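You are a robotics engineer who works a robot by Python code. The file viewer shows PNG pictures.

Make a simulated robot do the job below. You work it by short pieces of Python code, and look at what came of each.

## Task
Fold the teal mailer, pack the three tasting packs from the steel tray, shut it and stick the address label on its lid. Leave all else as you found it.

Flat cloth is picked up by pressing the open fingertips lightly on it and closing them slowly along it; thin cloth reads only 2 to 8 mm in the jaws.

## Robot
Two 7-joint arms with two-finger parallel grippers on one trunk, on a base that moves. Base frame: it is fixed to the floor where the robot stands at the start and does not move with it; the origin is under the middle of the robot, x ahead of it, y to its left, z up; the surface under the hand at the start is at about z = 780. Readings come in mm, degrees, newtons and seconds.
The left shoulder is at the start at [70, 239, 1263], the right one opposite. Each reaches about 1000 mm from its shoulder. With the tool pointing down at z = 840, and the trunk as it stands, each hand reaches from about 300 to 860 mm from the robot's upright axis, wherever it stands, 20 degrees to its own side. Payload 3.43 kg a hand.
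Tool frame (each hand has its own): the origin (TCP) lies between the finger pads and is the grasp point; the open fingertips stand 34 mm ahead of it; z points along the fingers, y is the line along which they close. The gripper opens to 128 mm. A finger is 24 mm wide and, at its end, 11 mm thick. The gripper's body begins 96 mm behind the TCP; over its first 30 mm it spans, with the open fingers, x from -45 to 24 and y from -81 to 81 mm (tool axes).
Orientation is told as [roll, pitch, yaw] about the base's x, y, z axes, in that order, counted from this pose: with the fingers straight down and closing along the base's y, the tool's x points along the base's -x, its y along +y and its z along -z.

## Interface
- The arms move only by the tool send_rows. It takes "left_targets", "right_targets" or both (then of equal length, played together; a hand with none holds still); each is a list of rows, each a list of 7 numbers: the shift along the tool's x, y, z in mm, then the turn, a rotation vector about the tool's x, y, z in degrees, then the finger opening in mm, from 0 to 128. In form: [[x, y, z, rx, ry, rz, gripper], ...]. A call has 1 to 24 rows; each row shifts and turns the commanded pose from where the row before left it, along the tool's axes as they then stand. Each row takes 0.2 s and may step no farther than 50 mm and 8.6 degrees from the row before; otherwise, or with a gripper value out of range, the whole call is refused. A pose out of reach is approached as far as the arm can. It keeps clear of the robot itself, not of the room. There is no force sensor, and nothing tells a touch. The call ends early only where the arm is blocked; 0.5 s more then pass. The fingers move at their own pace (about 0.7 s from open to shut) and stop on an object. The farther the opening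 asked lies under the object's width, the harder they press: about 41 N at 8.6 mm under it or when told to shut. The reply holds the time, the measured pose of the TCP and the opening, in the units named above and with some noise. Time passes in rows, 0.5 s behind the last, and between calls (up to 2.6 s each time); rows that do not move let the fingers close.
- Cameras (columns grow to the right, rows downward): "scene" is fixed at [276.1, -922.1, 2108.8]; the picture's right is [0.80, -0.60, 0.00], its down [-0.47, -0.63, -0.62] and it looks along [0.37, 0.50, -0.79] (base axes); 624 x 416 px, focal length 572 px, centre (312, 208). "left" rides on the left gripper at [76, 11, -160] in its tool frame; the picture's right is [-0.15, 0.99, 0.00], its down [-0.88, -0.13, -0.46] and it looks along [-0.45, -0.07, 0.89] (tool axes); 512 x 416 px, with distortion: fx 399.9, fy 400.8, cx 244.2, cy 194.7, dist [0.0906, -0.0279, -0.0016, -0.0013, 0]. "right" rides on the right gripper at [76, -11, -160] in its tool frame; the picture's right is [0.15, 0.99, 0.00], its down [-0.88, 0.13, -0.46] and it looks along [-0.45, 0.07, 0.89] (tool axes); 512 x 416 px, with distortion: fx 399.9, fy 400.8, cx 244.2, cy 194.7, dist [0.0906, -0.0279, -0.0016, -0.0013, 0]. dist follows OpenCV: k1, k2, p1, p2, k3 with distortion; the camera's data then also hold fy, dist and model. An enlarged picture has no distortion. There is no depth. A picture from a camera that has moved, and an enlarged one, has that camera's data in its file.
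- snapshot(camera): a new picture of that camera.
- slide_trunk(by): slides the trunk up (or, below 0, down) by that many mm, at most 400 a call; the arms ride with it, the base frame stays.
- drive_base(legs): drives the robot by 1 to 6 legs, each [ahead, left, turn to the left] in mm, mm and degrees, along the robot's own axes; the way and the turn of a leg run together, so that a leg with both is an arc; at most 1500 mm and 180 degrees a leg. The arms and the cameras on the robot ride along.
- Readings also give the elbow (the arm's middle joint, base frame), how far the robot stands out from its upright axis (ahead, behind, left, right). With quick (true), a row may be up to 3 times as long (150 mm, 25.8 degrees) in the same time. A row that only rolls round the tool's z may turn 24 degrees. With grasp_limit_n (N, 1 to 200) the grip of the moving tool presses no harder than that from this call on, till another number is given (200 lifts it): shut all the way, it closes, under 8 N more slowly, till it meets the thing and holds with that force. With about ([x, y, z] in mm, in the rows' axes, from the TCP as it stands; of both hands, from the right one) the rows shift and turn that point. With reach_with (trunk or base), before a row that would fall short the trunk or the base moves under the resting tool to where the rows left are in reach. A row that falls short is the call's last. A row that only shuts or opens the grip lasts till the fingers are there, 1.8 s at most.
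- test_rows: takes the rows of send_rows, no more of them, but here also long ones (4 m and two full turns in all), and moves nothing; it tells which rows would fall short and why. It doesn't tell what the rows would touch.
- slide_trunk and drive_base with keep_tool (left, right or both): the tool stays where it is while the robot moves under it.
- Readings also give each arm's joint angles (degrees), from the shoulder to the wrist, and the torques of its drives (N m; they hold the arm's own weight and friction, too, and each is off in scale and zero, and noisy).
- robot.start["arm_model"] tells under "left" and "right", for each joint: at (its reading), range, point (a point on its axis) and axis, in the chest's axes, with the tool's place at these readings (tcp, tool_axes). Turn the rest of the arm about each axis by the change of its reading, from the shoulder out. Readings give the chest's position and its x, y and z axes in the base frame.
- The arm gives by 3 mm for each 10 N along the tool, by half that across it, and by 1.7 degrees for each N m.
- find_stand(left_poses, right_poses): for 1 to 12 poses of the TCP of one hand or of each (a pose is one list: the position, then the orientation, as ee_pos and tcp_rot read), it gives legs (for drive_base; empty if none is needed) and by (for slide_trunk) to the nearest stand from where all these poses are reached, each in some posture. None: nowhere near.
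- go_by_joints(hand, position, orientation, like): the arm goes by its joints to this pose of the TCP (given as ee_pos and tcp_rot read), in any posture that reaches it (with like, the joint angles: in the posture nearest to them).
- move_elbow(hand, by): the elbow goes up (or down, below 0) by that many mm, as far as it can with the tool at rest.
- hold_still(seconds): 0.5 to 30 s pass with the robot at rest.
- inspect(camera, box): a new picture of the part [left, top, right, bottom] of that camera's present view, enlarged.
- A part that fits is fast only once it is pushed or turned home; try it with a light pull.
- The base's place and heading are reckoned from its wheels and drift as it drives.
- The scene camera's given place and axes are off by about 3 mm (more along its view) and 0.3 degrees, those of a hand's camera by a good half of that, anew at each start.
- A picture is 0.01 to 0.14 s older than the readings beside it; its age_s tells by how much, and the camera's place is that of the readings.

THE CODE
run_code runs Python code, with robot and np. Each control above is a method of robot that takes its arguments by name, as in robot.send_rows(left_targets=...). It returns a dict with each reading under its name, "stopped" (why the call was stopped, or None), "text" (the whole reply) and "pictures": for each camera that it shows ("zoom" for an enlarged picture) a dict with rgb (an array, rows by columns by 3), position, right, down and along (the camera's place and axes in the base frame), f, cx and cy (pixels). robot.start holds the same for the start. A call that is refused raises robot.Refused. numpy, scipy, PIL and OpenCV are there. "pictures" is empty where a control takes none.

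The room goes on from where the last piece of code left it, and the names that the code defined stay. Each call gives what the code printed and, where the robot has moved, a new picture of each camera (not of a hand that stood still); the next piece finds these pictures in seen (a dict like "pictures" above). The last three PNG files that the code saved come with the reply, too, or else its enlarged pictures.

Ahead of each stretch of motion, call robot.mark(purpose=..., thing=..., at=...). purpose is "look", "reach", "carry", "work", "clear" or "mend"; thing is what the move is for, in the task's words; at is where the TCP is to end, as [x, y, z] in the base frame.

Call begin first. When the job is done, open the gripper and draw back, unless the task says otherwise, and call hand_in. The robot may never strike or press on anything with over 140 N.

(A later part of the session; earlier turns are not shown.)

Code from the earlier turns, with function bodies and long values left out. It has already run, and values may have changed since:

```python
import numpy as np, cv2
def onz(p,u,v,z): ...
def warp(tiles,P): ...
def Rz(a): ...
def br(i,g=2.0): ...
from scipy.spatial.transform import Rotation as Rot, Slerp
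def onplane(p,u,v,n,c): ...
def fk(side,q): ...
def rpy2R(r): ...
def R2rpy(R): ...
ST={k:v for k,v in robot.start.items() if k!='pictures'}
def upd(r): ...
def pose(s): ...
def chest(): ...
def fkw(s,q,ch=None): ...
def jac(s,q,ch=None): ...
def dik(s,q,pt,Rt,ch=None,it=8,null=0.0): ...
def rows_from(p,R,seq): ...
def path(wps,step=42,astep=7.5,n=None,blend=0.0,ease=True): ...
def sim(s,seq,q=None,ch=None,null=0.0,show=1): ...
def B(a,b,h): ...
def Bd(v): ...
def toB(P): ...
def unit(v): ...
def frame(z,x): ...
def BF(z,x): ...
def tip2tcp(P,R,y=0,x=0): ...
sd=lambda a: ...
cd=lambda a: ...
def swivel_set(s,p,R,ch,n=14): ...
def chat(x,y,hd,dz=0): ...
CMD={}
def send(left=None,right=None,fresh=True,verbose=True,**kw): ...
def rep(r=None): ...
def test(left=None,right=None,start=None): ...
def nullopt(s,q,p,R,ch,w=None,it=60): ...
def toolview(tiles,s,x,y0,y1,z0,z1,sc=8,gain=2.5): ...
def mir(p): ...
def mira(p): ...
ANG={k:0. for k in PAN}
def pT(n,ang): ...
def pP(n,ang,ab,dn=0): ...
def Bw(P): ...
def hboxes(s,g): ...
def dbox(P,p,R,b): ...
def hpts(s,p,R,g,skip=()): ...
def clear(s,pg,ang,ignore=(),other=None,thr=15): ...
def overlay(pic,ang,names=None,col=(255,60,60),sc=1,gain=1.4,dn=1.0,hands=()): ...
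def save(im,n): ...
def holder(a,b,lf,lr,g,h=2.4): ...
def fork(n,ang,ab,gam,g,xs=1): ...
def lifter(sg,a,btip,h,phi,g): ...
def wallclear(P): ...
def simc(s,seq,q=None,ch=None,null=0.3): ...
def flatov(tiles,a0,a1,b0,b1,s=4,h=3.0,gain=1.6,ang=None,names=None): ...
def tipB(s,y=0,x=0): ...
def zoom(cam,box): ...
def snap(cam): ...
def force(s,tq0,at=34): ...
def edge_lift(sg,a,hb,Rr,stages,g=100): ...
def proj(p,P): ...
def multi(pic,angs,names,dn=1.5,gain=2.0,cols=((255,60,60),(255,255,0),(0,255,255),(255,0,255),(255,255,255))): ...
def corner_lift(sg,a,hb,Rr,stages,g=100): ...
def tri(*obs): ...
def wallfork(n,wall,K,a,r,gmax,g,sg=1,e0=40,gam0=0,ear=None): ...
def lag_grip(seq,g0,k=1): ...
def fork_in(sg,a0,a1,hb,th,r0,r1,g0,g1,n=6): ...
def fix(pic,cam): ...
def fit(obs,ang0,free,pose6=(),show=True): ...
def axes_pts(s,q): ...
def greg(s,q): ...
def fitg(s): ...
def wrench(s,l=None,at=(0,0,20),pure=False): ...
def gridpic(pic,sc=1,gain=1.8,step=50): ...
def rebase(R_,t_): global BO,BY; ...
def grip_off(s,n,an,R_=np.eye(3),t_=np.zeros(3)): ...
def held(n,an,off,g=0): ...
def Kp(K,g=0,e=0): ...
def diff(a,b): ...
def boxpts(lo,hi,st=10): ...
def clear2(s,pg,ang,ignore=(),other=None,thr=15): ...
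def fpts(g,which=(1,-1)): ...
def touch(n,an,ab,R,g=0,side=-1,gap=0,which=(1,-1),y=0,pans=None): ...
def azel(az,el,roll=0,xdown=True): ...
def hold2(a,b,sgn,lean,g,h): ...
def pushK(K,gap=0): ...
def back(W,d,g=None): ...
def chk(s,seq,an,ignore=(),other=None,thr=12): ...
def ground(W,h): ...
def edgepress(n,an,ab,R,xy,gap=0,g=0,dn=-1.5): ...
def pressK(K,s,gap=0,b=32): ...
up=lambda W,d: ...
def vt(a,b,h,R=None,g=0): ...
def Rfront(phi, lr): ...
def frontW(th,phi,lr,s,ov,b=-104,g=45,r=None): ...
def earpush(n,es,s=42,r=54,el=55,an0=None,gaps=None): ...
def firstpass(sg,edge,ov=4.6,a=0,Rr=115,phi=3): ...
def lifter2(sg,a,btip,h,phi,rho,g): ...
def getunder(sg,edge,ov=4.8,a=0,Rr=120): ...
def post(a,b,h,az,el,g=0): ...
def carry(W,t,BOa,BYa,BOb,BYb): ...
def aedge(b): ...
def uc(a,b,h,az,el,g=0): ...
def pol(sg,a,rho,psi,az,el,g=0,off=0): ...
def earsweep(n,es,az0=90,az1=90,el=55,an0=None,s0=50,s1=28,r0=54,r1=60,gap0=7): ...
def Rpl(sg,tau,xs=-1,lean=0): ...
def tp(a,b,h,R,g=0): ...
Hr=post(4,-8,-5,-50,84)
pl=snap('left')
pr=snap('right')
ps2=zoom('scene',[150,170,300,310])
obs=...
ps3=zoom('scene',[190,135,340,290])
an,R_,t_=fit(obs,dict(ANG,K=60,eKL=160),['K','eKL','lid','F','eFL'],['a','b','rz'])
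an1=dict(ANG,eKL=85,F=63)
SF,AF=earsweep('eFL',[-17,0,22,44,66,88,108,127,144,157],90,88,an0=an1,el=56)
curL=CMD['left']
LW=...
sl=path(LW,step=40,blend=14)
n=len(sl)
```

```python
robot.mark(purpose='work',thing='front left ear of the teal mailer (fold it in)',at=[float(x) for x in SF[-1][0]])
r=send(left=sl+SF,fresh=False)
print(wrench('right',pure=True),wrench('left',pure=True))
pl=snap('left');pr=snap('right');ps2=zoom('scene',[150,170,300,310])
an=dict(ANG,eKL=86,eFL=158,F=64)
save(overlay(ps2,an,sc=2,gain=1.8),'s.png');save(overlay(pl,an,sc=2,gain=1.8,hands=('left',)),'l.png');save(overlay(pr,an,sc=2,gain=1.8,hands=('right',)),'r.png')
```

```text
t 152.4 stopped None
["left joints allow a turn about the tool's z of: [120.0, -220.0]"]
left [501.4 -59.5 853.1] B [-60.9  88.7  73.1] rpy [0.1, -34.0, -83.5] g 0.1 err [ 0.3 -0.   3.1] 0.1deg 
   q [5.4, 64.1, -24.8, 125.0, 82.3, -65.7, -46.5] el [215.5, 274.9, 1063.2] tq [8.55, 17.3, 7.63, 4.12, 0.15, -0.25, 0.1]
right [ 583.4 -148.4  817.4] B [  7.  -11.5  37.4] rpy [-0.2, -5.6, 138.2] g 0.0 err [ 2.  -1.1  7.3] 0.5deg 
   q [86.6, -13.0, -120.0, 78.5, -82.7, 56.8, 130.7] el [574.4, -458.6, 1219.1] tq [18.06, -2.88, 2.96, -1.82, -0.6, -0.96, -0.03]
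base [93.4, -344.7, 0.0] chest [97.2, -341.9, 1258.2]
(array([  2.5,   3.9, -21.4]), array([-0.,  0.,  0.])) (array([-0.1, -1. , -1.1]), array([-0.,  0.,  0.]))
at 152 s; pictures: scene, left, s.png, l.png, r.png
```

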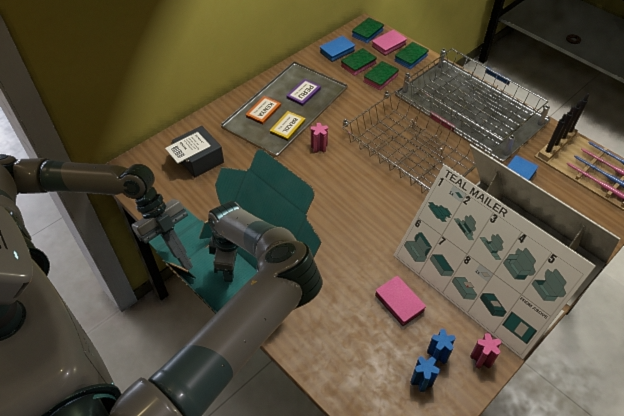

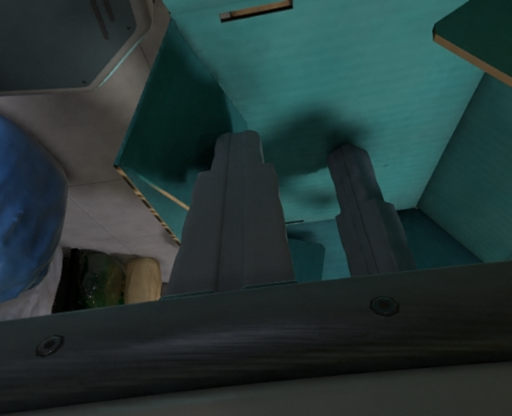

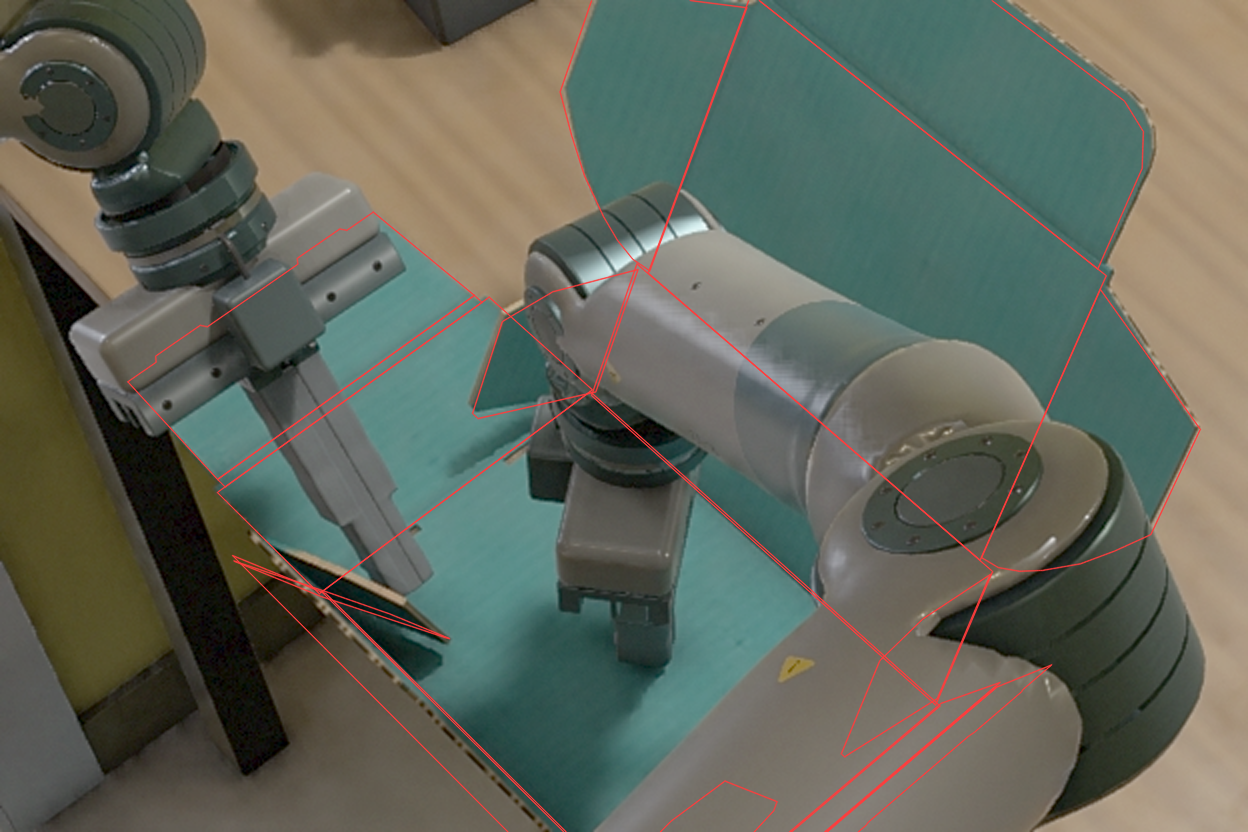

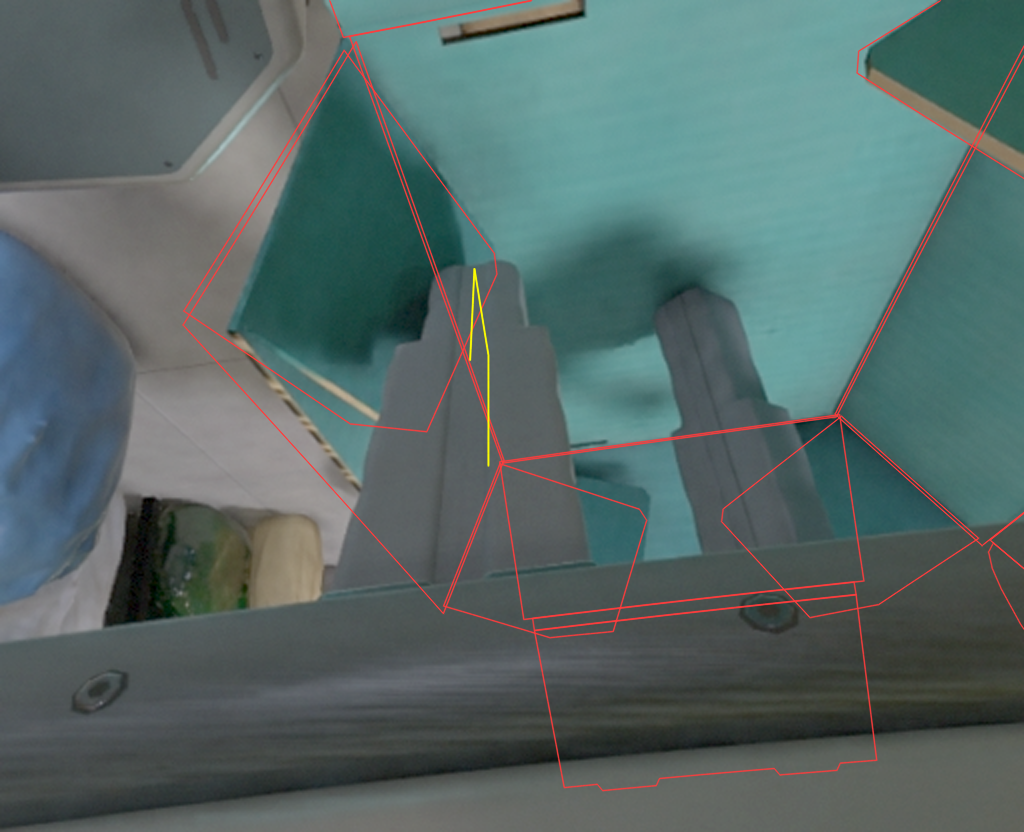

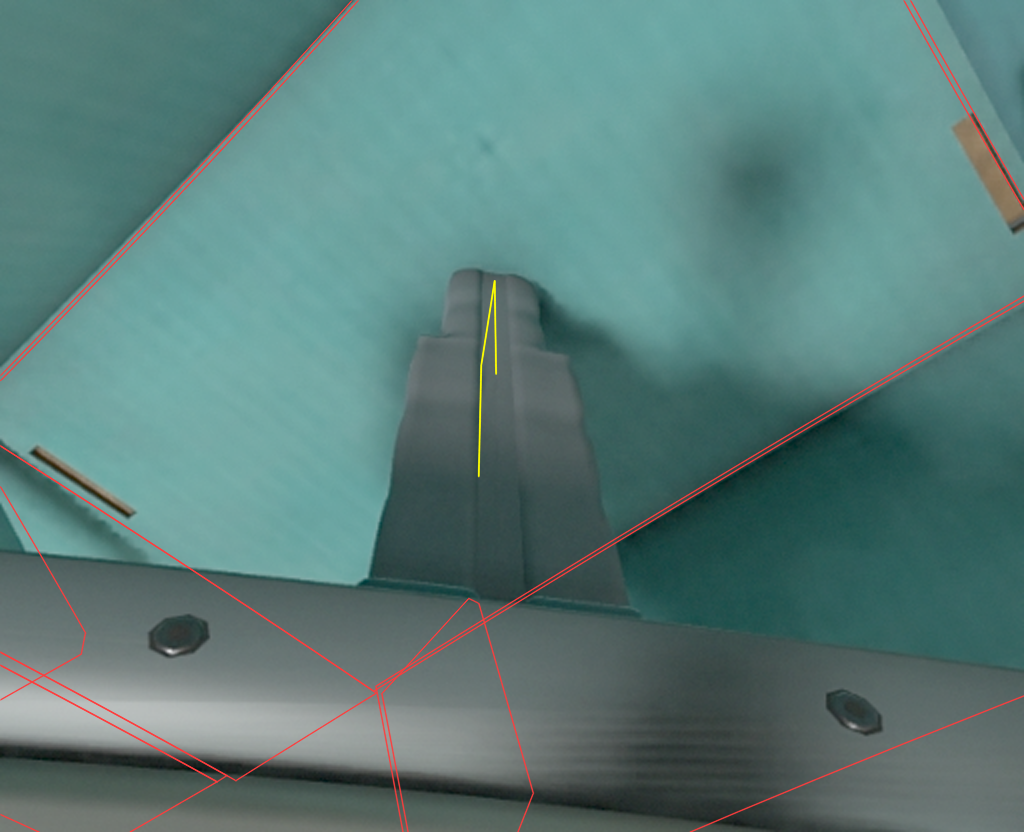

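```python
ANG.update(eKL=86,eFL=88,F=73,K=60)
Rpi=azel(90,90)
curL=CMD['left']
LW=[curL,tp(-32,84,56,azel(89,59)),tp(-5,98,76,azel(90,65)),tp(6,112,108,azel(90,77),50),tp(10,124,112,Rpi,116)]
sl=path(LW,step=26,blend=10);n=len(sl)
print(n,[round(w[2]) for w in sl]);chk('left',sl,ANG,other=Hr)
print(simc('left',sl,null=.1)[:3])
robot.mark(purpose='reach',thing='left ears of the teal mailer (to hold the walls upright)',at=[float(x) for x in sl[-1][0]])
r=send(left=sl,fresh=False)
pl=snap('left');ps2=zoom('scene',[160,190,270,300])
save(overlay(ps2,ANG,sc=2,gain=1.8),'s.png');save(overlay(pl,ANG,sc=2,gain=1.8,hands=('left',)),'l.png')
```

```text
8 [0, 0, 0, 11, 38, 68, 101, 116]
  left 0 [-51.  75.  47.] {'eFL': ('f-r', 6.2), 'other': ('body', 46)}
  left 1 [-32.  84.  57.] {'eFL': ('f-r', 6.1), 'other': ('body', 53)}
  left 2 [-15.  93.  69.] {'eFL': ('f-', 9.5), 'other': ('f+r', 55)}
  left 3 [ -3. 101.  83.] {'eFL': ('f-', 11.4), 'other': ('f+r', 45)}
  left 4 [  3. 109. 100.] {'other': ('f+', 37)}
  left 5 [  7. 115. 109.] {'other': ('f+', 37)}
  left 6 [  9. 121. 111.] {'other': ('body', 40)}
  left 7 [ 10. 124. 112.] {'other': ('neck', 36)}
(160, np.float64(0.0), array([  48.,   59.,  -54.,  124.,   73., -100.,  -24.]))
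t 154.3 stopped None
["left joints allow a turn about the tool's z of: [150.0, -200.0]"]
left [566.9 -15.7 927.2] B [ 10.4 122.2 147.2] rpy [0.2, -0.2, -81.3] g 116.1 err [ 0.4 -1.8  1.2] 0.3deg 
   q [41.8, 56.3, -44.3, 124.9, 70.7, -105.6, -25.4] el [355.6, 241.4, 1080.5] tq [16.09, 10.9, 8.2, 2.0, -0.33, -0.76, 0.12]
right [ 583.4 -148.4  817.4] B [  7.  -11.5  37.4] rpy [-0.2, -5.6, 138.2] g 0.0 err [ 2.  -1.1  7.3] 0.5deg 
   q [86.5, -13.1, -120.0, 78.5, -82.8, 56.7, 130.8] el [572.8, -460.1, 1219.1] tq [18.25, -2.87, 3.0, -1.52, -0.64, -1.0, -0.02]
base [93.4, -344.7, 0.0] chest [97.6, -342.4, 1258.2]
at 154 s; pictures: scene, left, s.png, l.png
```

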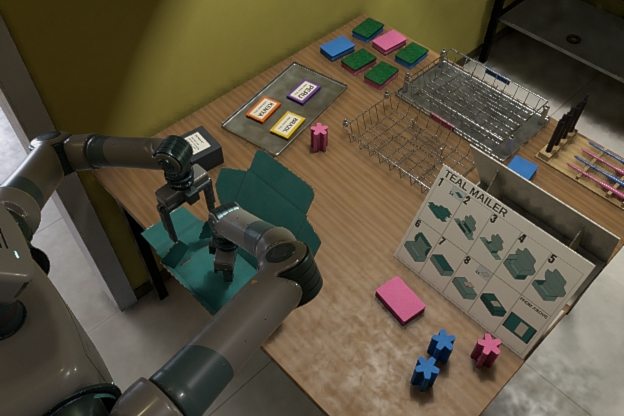

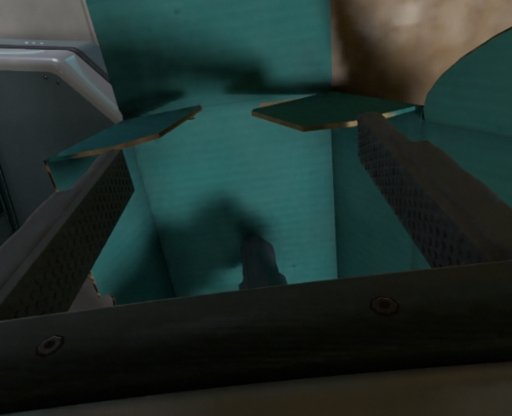

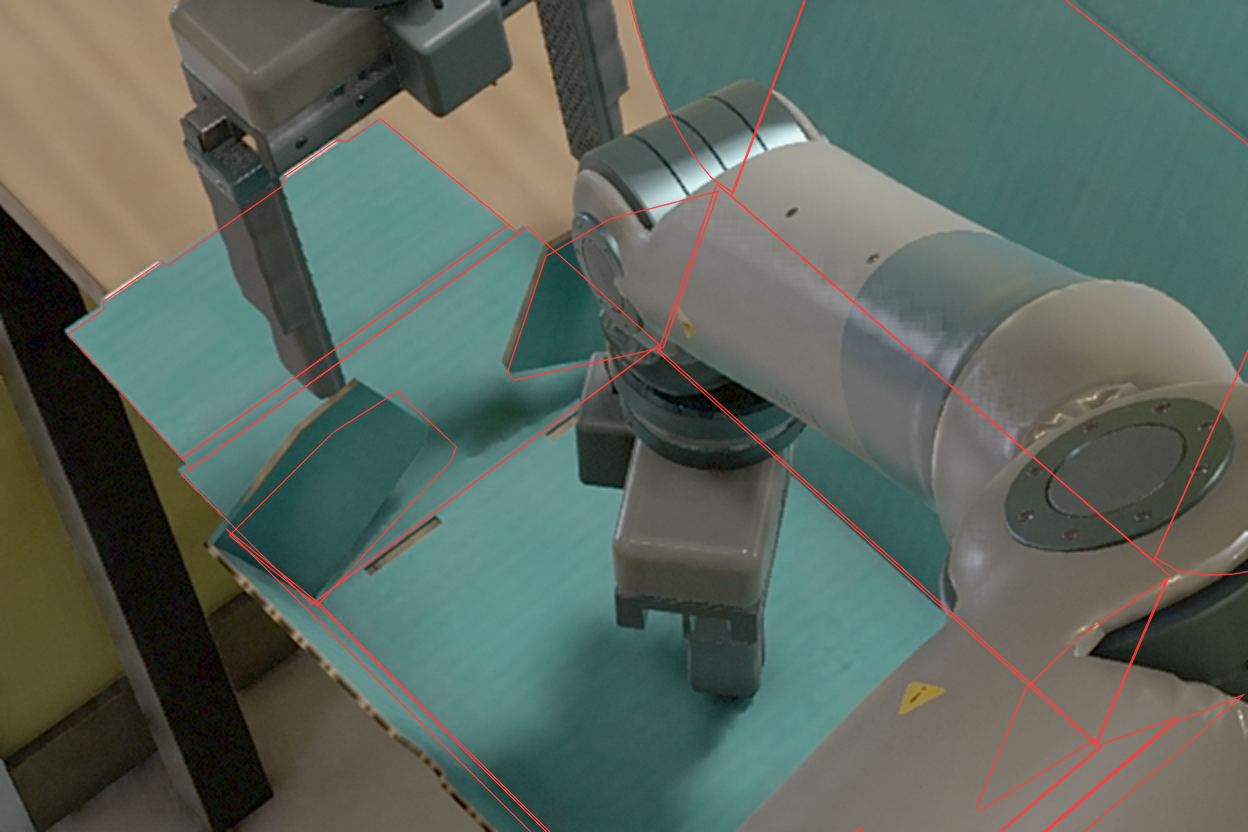

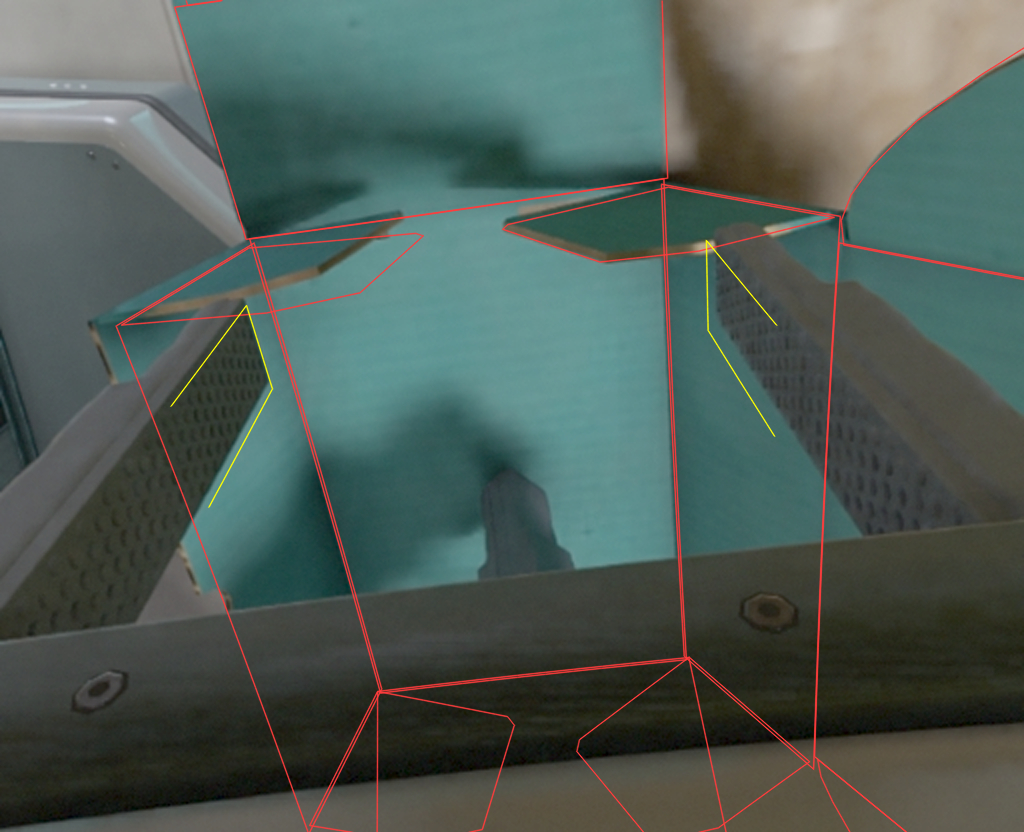

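```python
obs=[(pl,320/2,272/2,'eFL',(-139,195),0),(pl,402/2,215/2,'eFL',(-86,195),0),(pl,92/2,323/2,'F',(-157.5,120.5),-1),(pl,605/2,258/2,'eKL',(139,195),0),(pl,505/2,226/2,'eKL',(86,195),0),(pl,843/2,213/2,'K',(157,120.5),-1),
(ps2,355/2,381/2,'eFL',(-139,195),0),(ps2,303/2,425/2,'eFL',(-151,170),0),(ps2,208/2,543/2,'F',(-157.5,120.5),-1),(ps2,506/2,363/2,'eKL',(86,195),0),(ps2,543/2,250/2,'eKL',(139,195),0),(ps2,67/2,330/2,'iL',(-73.3,284.5),1.5),(ps2,380/2,119/2,'iL',(73.3,284.5),1.5),(pl,247/2,237/2,'oL',(-80.7,122.5),1.5),(pl,668/2,178/2,'oL',(80.7,122.5),1.5)]
an,R_,t_=fit(obs,ANG,['K','eKL','F','eFL'],['a','b','rz'])
for n,ab in(('eFL',(-151,170)),('eKL',(151,170))): print(n,(R_@pP(n,an,ab)+t_).round(1))
z1=zoom('left',[20,90,220,252]);z2=zoom('left',[240,70,440,232])
save(overlay(z1,an,['eFL','F'],sc=2,gain=1.8,dn=0,hands=('left',)),'a.png');save(overlay(z2,an,['eKL','K'],sc=2,gain=1.8,dn=0,hands=('left',)),'b.png')
```

```text
{'K': 59.0, 'eKL': 85.7, 'F': 67.8, 'eFL': 81.3, 'a': -0.3, 'b': 0.2, 'rz': -0.2} res [1.2 1.3 0.3 0.6 0.7 1.  1.3 1.8 1.4 1.5 1.1 0.5 1.2 0.9 0.3]
eFL [-61.  128.3  86.4]
eKL [ 74.  124.2  88.4]
at 154 s; pictures: a.png, b.png
```

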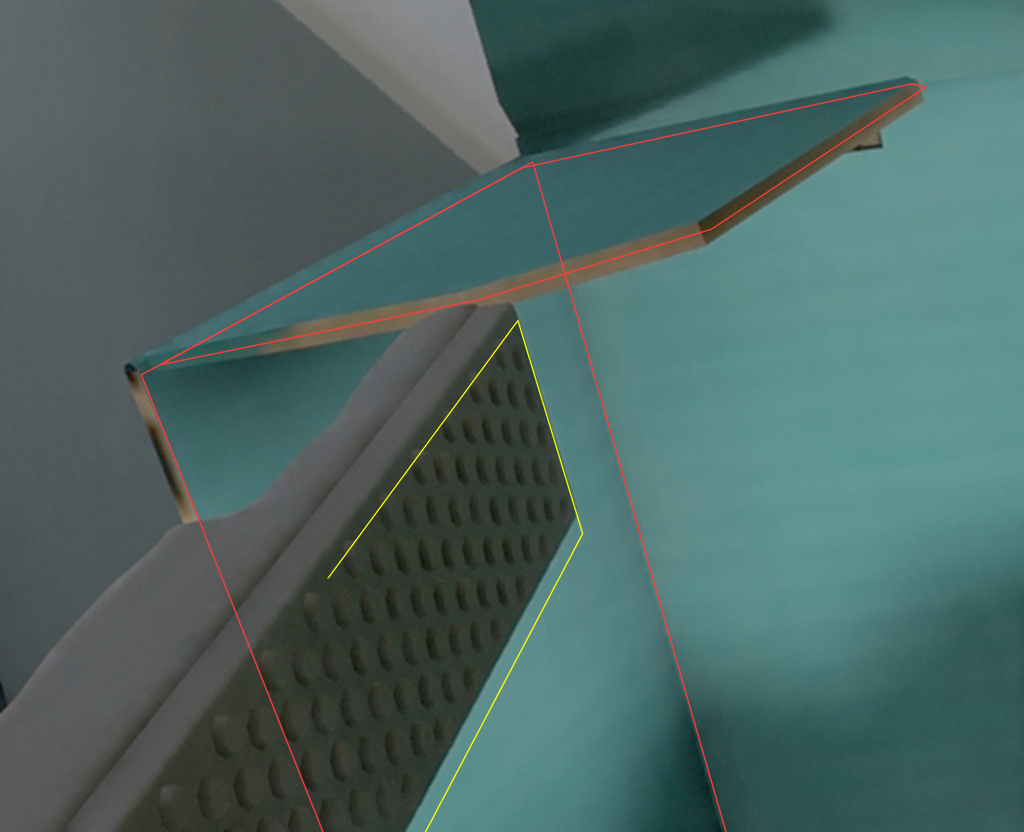

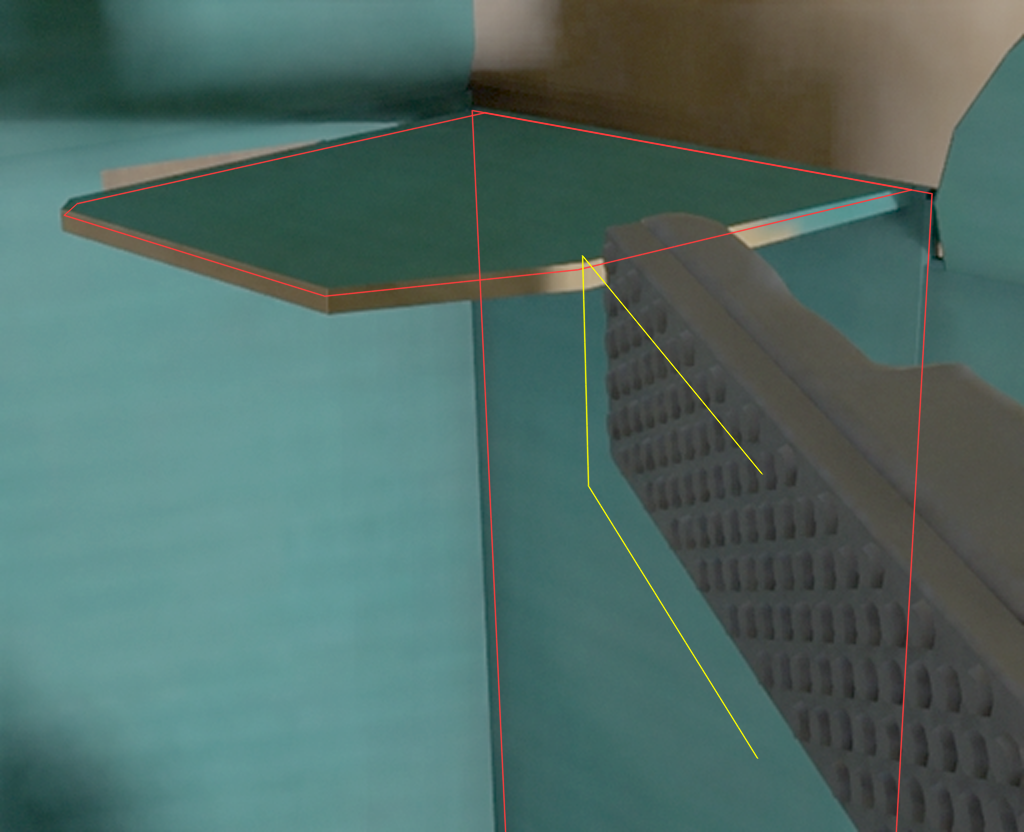

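```python
ANG.update(an);rebase(R_,t_)
def piano(K,F,eK,eF,sink,sg=1,an0=None,R0=None):
    sfx='L' if sg>0 else 'R'
    an=dict(an0 or ANG,K=K,F=F);an['eK'+sfx]=eK;an['eF'+sfx]=eF
    Pk=pP('eK'+sfx,an,(151,170*sg));Pf=pP('eF'+sfx,an,(-151,170*sg))
    y=Pk-Pf;L=np.linalg.norm(y[[0,2]]);y=unit([y[0],0,y[2]])
    z=np.array([y[2],0,-y[0]]);R=BF(z,(0,sg,0));c=(Pk+Pf)/2-[0,0,sink]
    return (tip2tcp(Bw(c),R),R,float(min(127.5,L-9))),an
K0,F0=ANG['K'],ANG['F']
PS=[];PA=[]
for t,sk in[(0,-12),(0,-1),(0,2.5),(.08,3.5),(.18,4),(.29,4),(.40,4),(.51,4),(.62,4),(.72,4),(.82,4),(.91,4.5),(1,6)]:
    w,a_=piano(K0+(90.5-K0)*t,F0+(90.5-F0)*t,ANG['eKL'],ANG['eFL'],sk);PS.append(w);PA.append(dict(a_,lid=-3))
PS.append(up(PS[-1],-2));PA.append(PA[-1])
for w in PS: print(toB(w[0]+w[1]@[0,0,34]).round(1),round(w[2],1),R2rpy(w[1]))
def plier(sg,gam,tau,d=62,phi=90,g=None,gap=0,ogap=1,a=-8,xs=1,lean=8,hfix=None):
    # (u,h) plane: u outward from the outer wall's crease
    dirv=lambda x:np.array([cd(x),sd(x)])
    H1=np.array([0,1.5])+79*dirv(phi);H2=H1+6*dirv(phi+gam/2);e=dirv(phi+gam);m=np.array([e[1],-e[0]])
    n=np.array([cd(tau),-sd(tau)])
    C=H2+d*e+(1.5+gap+max(0,7*n@m))*m
    if hfix is not None: C=C+e*(hfix-C[1])/e[1]
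    if g is None: g=(1.5+ogap-C[0])/cd(tau)
    c=C+n*g/2;R=Rpl(sg,tau,xs,lean)
    return tip2tcp(B(a,sg*(122.5+c[0]),c[1]),R),R,float(g)
preR=plier(-1,0,50,phi=56,g=84,gap=22)
curR=CMD['right']
RW=[curR,up(curR,40),post(-20,-45,125,-50,84),post(-35,-150,178,-42,78),tp(-28,-255,180,Rpl(-1,32,1,8)@Rot.from_euler('z',20,degrees=True).as_matrix(),20),back(preR,28)]
sr=path(RW,n=len(PS),blend=22)
chk('right',sr,PA,other=PS);chk('left',PS,PA,ignore=('eKL','eFL'))
sim('right',sr,show=3,null=.1)
print(test(left=PS,right=sr))
```

```text
[  6.4 126.1  99.4] 126.0 [ 8.51427986e-01  1.27222187e-14 -8.15989273e+01]
[  6.4 126.1  88.4] 126.0 [ 8.51427986e-01  1.27222187e-14 -8.15989273e+01]
[  6.4 126.1  84.9] 126.0 [ 8.51427986e-01  1.27222187e-14 -8.15989273e+01]
[  5.8 126.1  83.4] 119.5 [  1.02744825   0.         -81.59892727]
[  5.1 126.1  82.1] 111.4 [  1.21831675   0.         -81.59892727]
[  4.4 126.1  81.1] 102.7 [ 1.38274533e+00  1.27222187e-14 -8.15989273e+01]
[  3.6 126.1  79.8] 94.0 [ 1.48769482e+00  1.27222187e-14 -8.15989273e+01]
[  2.8 126.1  78.2] 85.5 [  1.51744981   0.         -81.59892727]
[  2.1 126.1  76.5] 77.2 [ 1.45128154e+00 -1.27222187e-14 -8.15989273e+01]
[  1.4 126.1  74.7] 69.8 [  1.2846848    0.         -81.59892727]
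[  0.8 126.1  72.7] 62.6 [ 9.87956833e-01  1.27222187e-14 -8.15989273e+01]
[  0.3 126.1  70.3] 56.2 [  0.57867591   0.         -81.59892727]
[ -0.2 126.1  66.8] 50.1 [-3.57130164e-03  0.00000000e+00 -8.15989273e+01]
[ -0.2 126.1  64.8] 50.1 [-3.57130164e-03  0.00000000e+00 -8.15989273e+01]
  right 0 [ 3. -8. 24.] {'other': ('neck', 35)}
  right 1 [ -5. -21.  67.] {'other': ('body', 27)}
  right 2 [-16. -38. 109.] {'other': ('body', 40)}
  left 10 [  1. 126.  73.] {'dL': ('body', 5.9)}
  left 11 [  0. 126.  70.] {'dL': ('body', -2.0)}
  left 12 [ -0. 126.  67.] {'lid': ('body', 2.0), 'tuck': ('body', 5.5), 'dL': ('body', -9.8)}
  left 13 [ -0. 126.  65.] {'lid': ('body', 1.8), 'tuck': ('body', 7.2), 'dL': ('body', -9.8)}
0 [ 581. -148.  838.] el [ 574. -467. 1222.] q [  87.  -12. -117.   79.  -83.   59.  131.] err 0.0
3 [ 565. -212.  952.] el [ 589. -552. 1293.] q [  96.   -0. -108.   98.  -80.   66.  134.] err 0.0
6 [ 571. -322.  993.] el [ 574. -701. 1295.] q [  96.   20. -103.  113.  -83.   65.  119.] err 0.0
9 [ 581. -401.  989.] el [ 500. -848. 1225.] q [ 85.  42. -95. 125. -97.  55.  99.] err 0.0
12 [ 599. -437.  908.] el [ 424. -899. 1129.] q [ 63.  51. -87. 115. -86.  39.  49.] err 0.0
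13 [ 602. -441.  894.] el [ 414. -900. 1113.] q [ 59.  51. -84. 112. -81.  38.  38.] err 0.0
every row is in reach
at 154 s; pictures: scene
```

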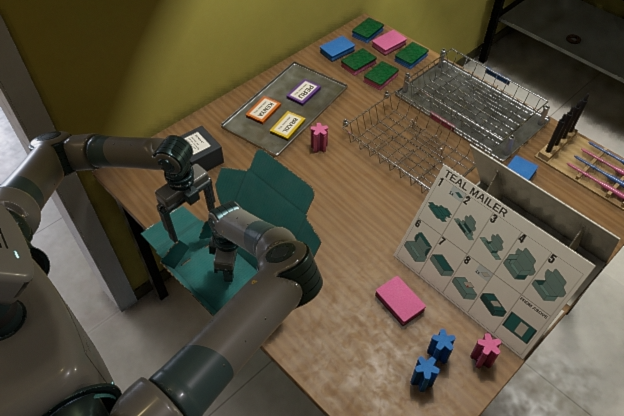

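```python
RW=[curR,post(2,-12,22,-50,84),post(-20,-70,125,-50,84),post(-35,-155,178,-42,78),tp(-28,-255,180,Rpl(-1,32,1,8)@Rot.from_euler('z',20,degrees=True).as_matrix(),20),back(preR,28)]
sr=path(RW,n=len(PS),blend=20)
robot.mark(purpose='work',thing='front and back walls of the teal mailer (hold them upright by the left ears)',at=[float(x) for x in PS[-1][0]])
r=send(left=PS,right=sr,fresh={'left':True,'right':False})
print(wrench('left'),wrench('left',pure=True))
ANG.update(K=90,F=90,lid=-6)
pl=snap('left');pr=snap('right');ps2=zoom('scene',[140,170,340,345])
save(overlay(ps2,ANG,sc=2,gain=1.8),'s.png');save(overlay(pl,ANG,sc=2,gain=1.8,hands=('left',)),'l.png');save(overlay(pr,ANG,sc=2,gain=1.8,hands=('right',)),'r.png')
```

```text
t 157.7 stopped None
["left joints allow a turn about the tool's z of: [150.0, -200.0]", "right joints allow a turn about the tool's z of: [230.0, -210.0]"]
left [556.2 -11.4 889.7] B [  0.4 127.9 109.7] rpy [0.7, -0.1, -81.8] g 48.2 err [ 0.6  1.8 10.9] 0.7deg 
   q [40.5, 58.8, -50.4, 124.9, 67.2, -98.5, -26.0] el [342.1, 250.8, 1086.8] tq [5.72, 7.62, 1.4, -0.82, -0.48, -0.04, 0.12]
right [ 602.  -443.4  894.4] B [ -17.4 -306.2  114.4] rpy [-50.6, 5.3, -177.9] g 83.9 err [-0.8 -2.4  0.6] 0.4deg 
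   q [74.1, 51.3, -104.3, 113.0, -71.5, 26.5, 33.1] el [439.0, -899.1, 1169.5] tq [20.44, 2.19, 8.84, 2.39, 0.13, -0.76, -0.02]
base [93.3, -344.7, 0.0] chest [95.0, -344.5, 1258.3]
(array([  3.9,  -4.9, -26.3]), array([0.75, 0.42, 0.15])) (array([  2.4,  -2.2, -26.6]), array([0., 0., 0.]))
at 158 s; pictures: scene, right, left, s.png, l.png, r.png
```

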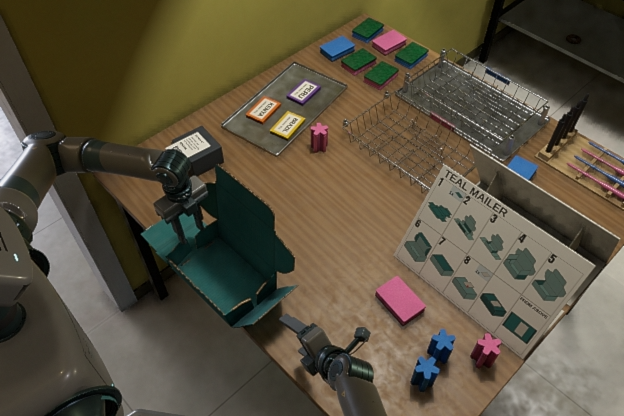

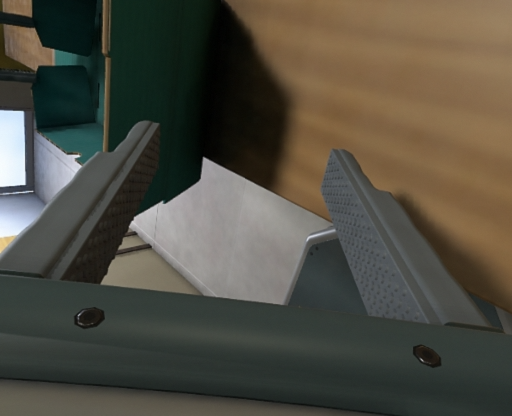

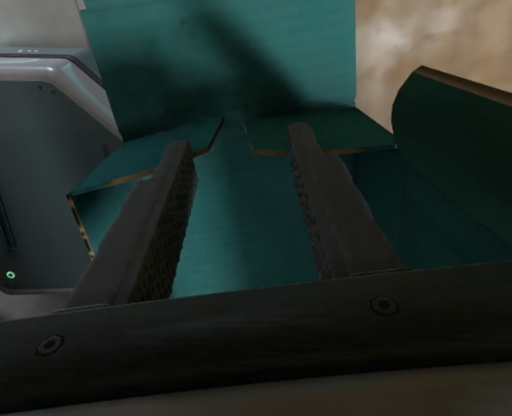

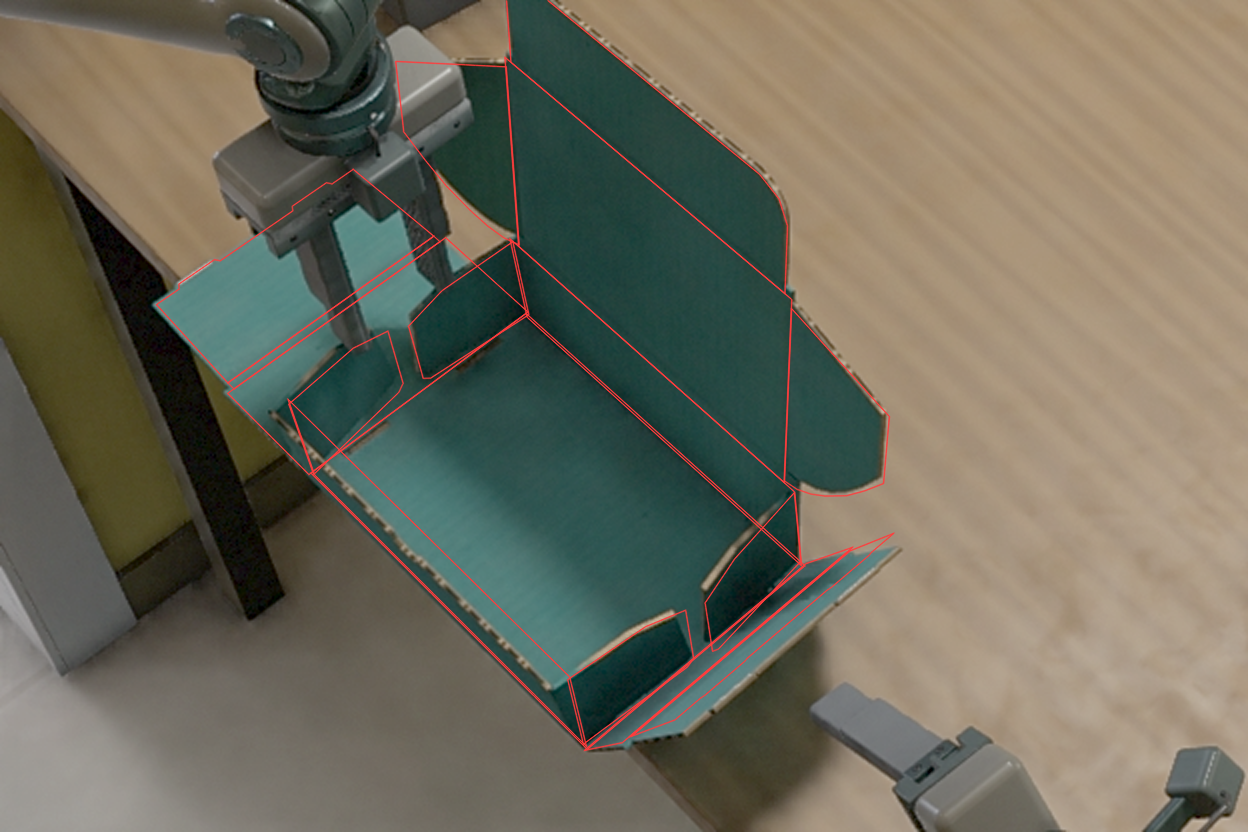

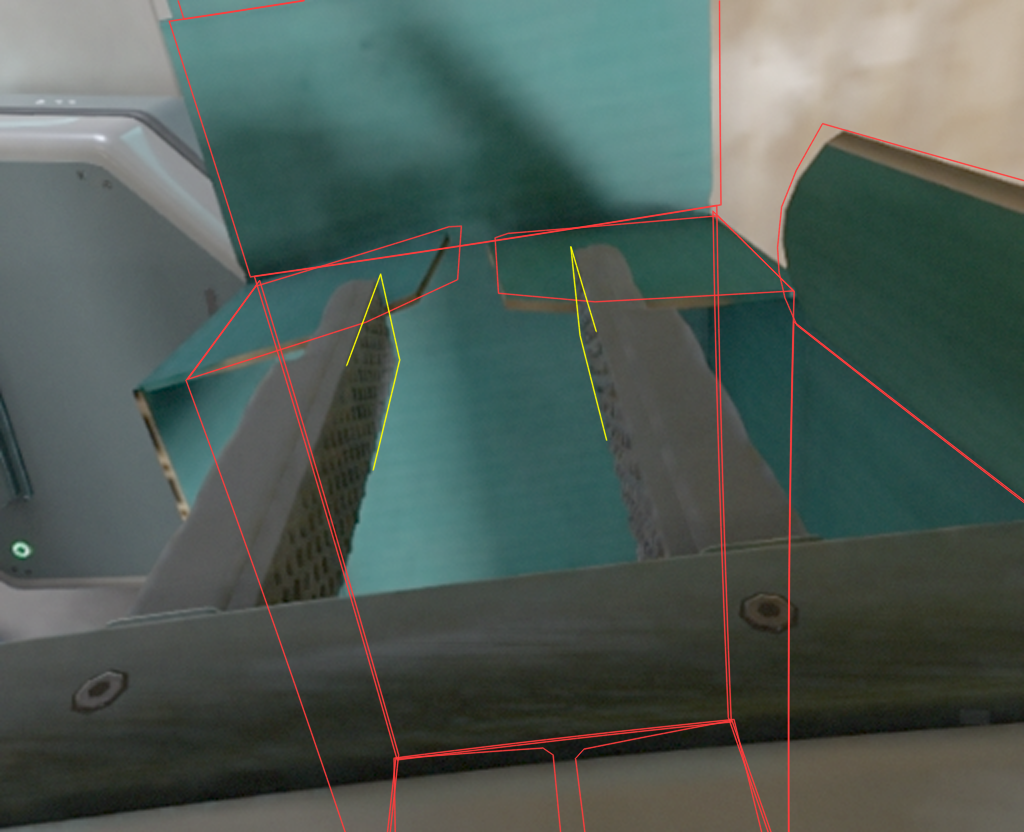

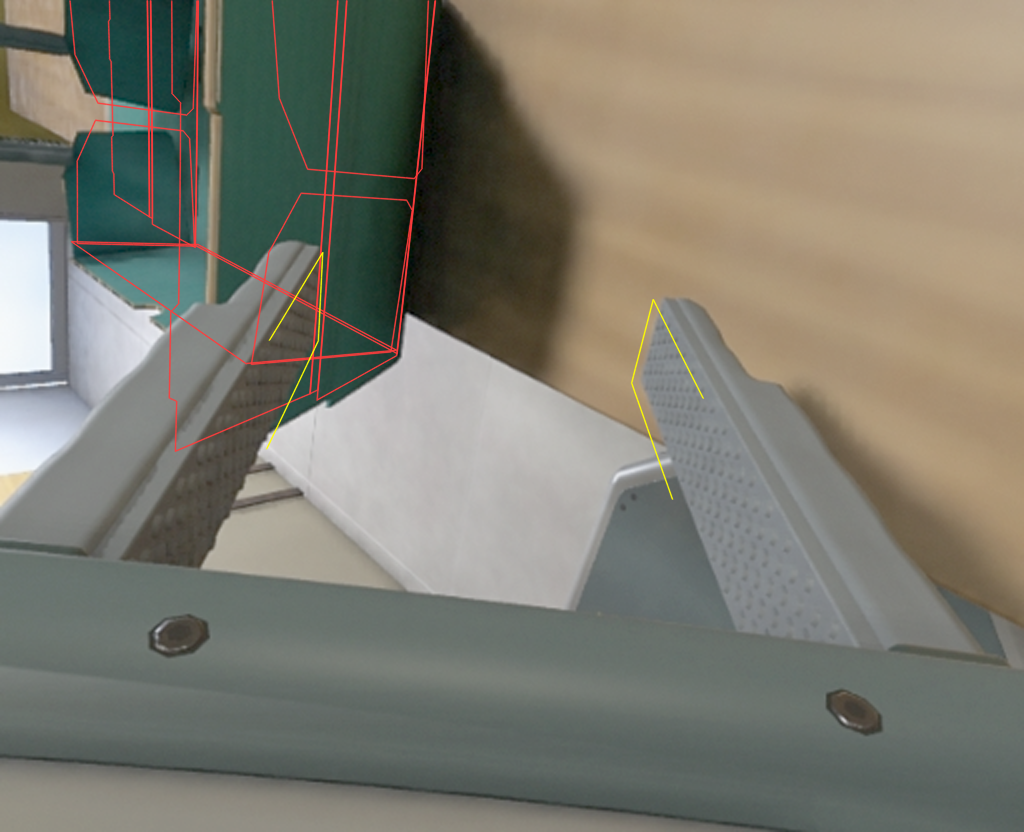

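```python
obs=[(pl,137/2,392/2,'F',(-157.5,120.5),-1),(pl,415/2,298/2,'eFL',(-139,195),0),(pl,447/2,237/2,'eFL',(-86,195),0),(pl,503/2,303/2,'eKL',(139,195),0),(pl,490/2,254/2,'eKL',(86,195),0),(pl,247/2,281/2,'oL',(-80.7,122.5),1.5),(pl,712/2,207/2,'oL',(80.7,122.5),1.5),(pl,160/2,21/2,'oL',(-80.7,201.5),1.5),
(ps2,272/2,412/2,'F',(-157.5,120.5),-1),(ps2,548/2,688/2,'F',(-157.5,-120.5),-1),(ps2,900/2,549/2,'iR',(73.3,-284.5),0),(ps2,687/2,735/2,'iR',(-73.3,-284.5),0),(ps2,703/2,588/2,'eKR',(139,-195),0),(ps2,673/2,612/2,'eFR',(-139,-195),0),(ps2,152/2,304/2,'iL',(-73.3,284.5),1.5),(ps2,585/2,748/2,'oR',(-80.7,-122.5),-1.5),(pr,398/2,355/2,'oR',(-80.7,-122.5),-1.5),(pr,328/2,406/2,'oR',(-80.7,-201.5),-1.5),(ps2,793/2,291/2,'lid',(309,-112.5),0)]
an,R_,t_=fit(obs,ANG,['K','eKL','F','eFL','oR','eKR','eFR','lid'],['a','b','rz'])
rebase(R_,t_);ANG.update(an)
for n,ab in(('eFL',(-151,170)),('eKL',(151,170))): print(n,pP(n,an,ab).round(1))
g=ST['left_grip_width'];print(tipB('left',y=g/2),tipB('left',y=-g/2))
z1=zoom('right',[0,0,125,130]);save(overlay(z1,an,['eFL','eKL','F'],sc=2,gain=2,dn=0,hands=('left',)),'a.png')
z2=zoom('scene',[170,205,235,255]);save(overlay(z2,an,['eFL','eKL','F'],sc=2,gain=2,dn=0,hands=('left',)),'b.png')
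```

```text
{'K': 86.3, 'eKL': 89.2, 'F': 83.3, 'eFL': 83.1, 'oR': 55.3, 'eKR': 86.5, 'eFR': 85.7, 'lid': -2.0, 'a': -1.3, 'b': 0.8, 'rz': 0.3} res [2.  1.7 1.2 1.4 1.3 2.  1.8 0.2 2.4 2.  1.8 0.6 0.6 0.1 1.1 2.9 1.3 1.6
 2.2]
eFL [-38.8 126.5  78.4]
eKL [ 34.5 121.2  76.2]
[ 26.94722931 126.81360118  75.99701848] [-21.24723624 127.24573018  75.40815994]
at 158 s; pictures: a.png, b.png
```

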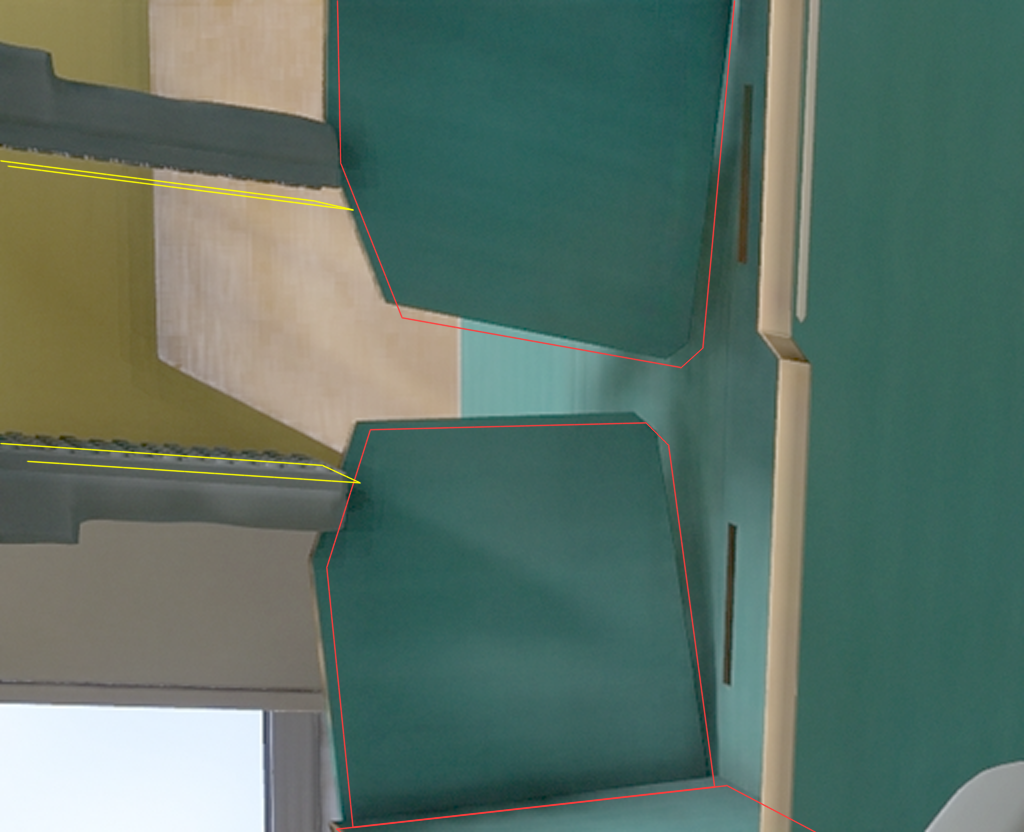

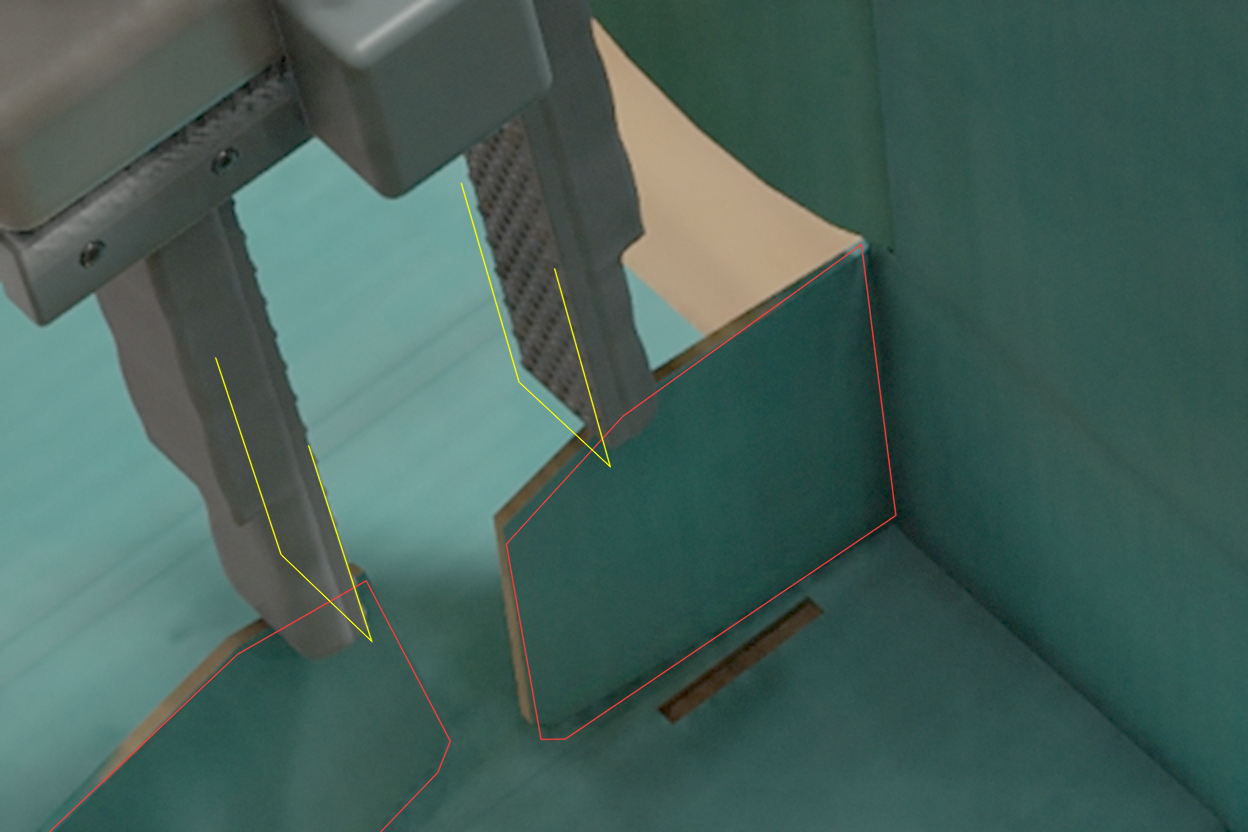

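```python
c0=CMD['left'];print(toB(c0[0]+c0[1]@[0,0,34]))
def pianoend(a,b,h,tilt,g,sg=1):
    R=BF((sd(tilt),0,-cd(tilt)),(0,sg,0));return tp(a,b,h,R,g)
a0,b0,h0=toB(c0[0]+c0[1]@[0,0,34])
PL=[pianoend(a0+0.8*k,b0,h0-0.7*k,1.5*k,50-4.4*k) for k in(1,2,3)]
curR=CMD['right']
RW=[curR,plier(-1,0,50,phi=55,g=84,gap=4),plier(-1,6,50,phi=66,g=84),plier(-1,10,50,phi=78,g=84),plier(-1,16,49,phi=89,g=84),plier(-1,30,48,g=84)]
sr=path(RW,step=20,blend=5);print(len(sr))
chk('right',sr,dict(ANG,K=90,F=90),ignore=('oR','bR','iR'),other=PL[-1])
robot.mark(purpose='work',thing='right side of the teal mailer (stand it up and roll the inner wall)',at=[float(x) for x in plier(-1,180,0,g=9,hfix=25)[0]])
r=send(left=PL,right=sr,fresh=False)
print(wrench('left',pure=True),wrench('right',pure=True))
ANG.update(K=90,F=90,lid=-3,oR=90,bR=15,iR=15,eKR=90,eFR=90)
pl=snap('left');pr=snap('right');ps2=zoom('scene',[160,190,320,335])
save(overlay(ps2,ANG,sc=2,gain=1.8),'s.png');save(overlay(pl,ANG,sc=2,gain=1.8,hands=('left',)),'l.png');save(overlay(pr,ANG,sc=2,gain=1.8,hands=('right',)),'r.png')
```

```text
[  1.8225623  125.31714655  64.76838222]
10
t 160.3 stopped None
["left joints allow a turn about the tool's z of: [150.0, -210.0]", "right joints allow a turn about the tool's z of: [100.0, -320.0]"]
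left [556.2 -12.2 886.4] B [  2.3 126.3 106.4] rpy [4.8, 0.3, -81.4] g 34.7 err [0.8 1.  9.8] 0.4deg 
   q [39.0, 59.8, -50.6, 127.8, 62.6, -96.6, -24.0] el [333.5, 252.2, 1087.4] tq [7.02, 8.05, 2.55, 0.09, -0.12, 0.06, 0.13]
right [ 582.6 -285.4  912.9] B [ -13.  -147.7  132.9] rpy [-48.7, 5.5, -177.4] g 84.1 err [-0.3 -2.1  0.1] 0.5deg 
   q [78.4, 31.5, -107.0, 115.8, -110.8, 25.3, 84.0] el [534.7, -782.5, 1172.9] tq [23.43, -2.09, 9.92, 2.83, -0.05, -1.22, 0.0]
base [93.4, -344.7, 0.0] chest [97.2, -343.5, 1256.9]
(array([  2.4,  -3. , -21.6]), array([0., 0., 0.])) (array([ 0.2,  2.6, -1.1]), array([-0., -0.,  0.]))
at 160 s; pictures: scene, right, left, s.png, l.png, r.png
```

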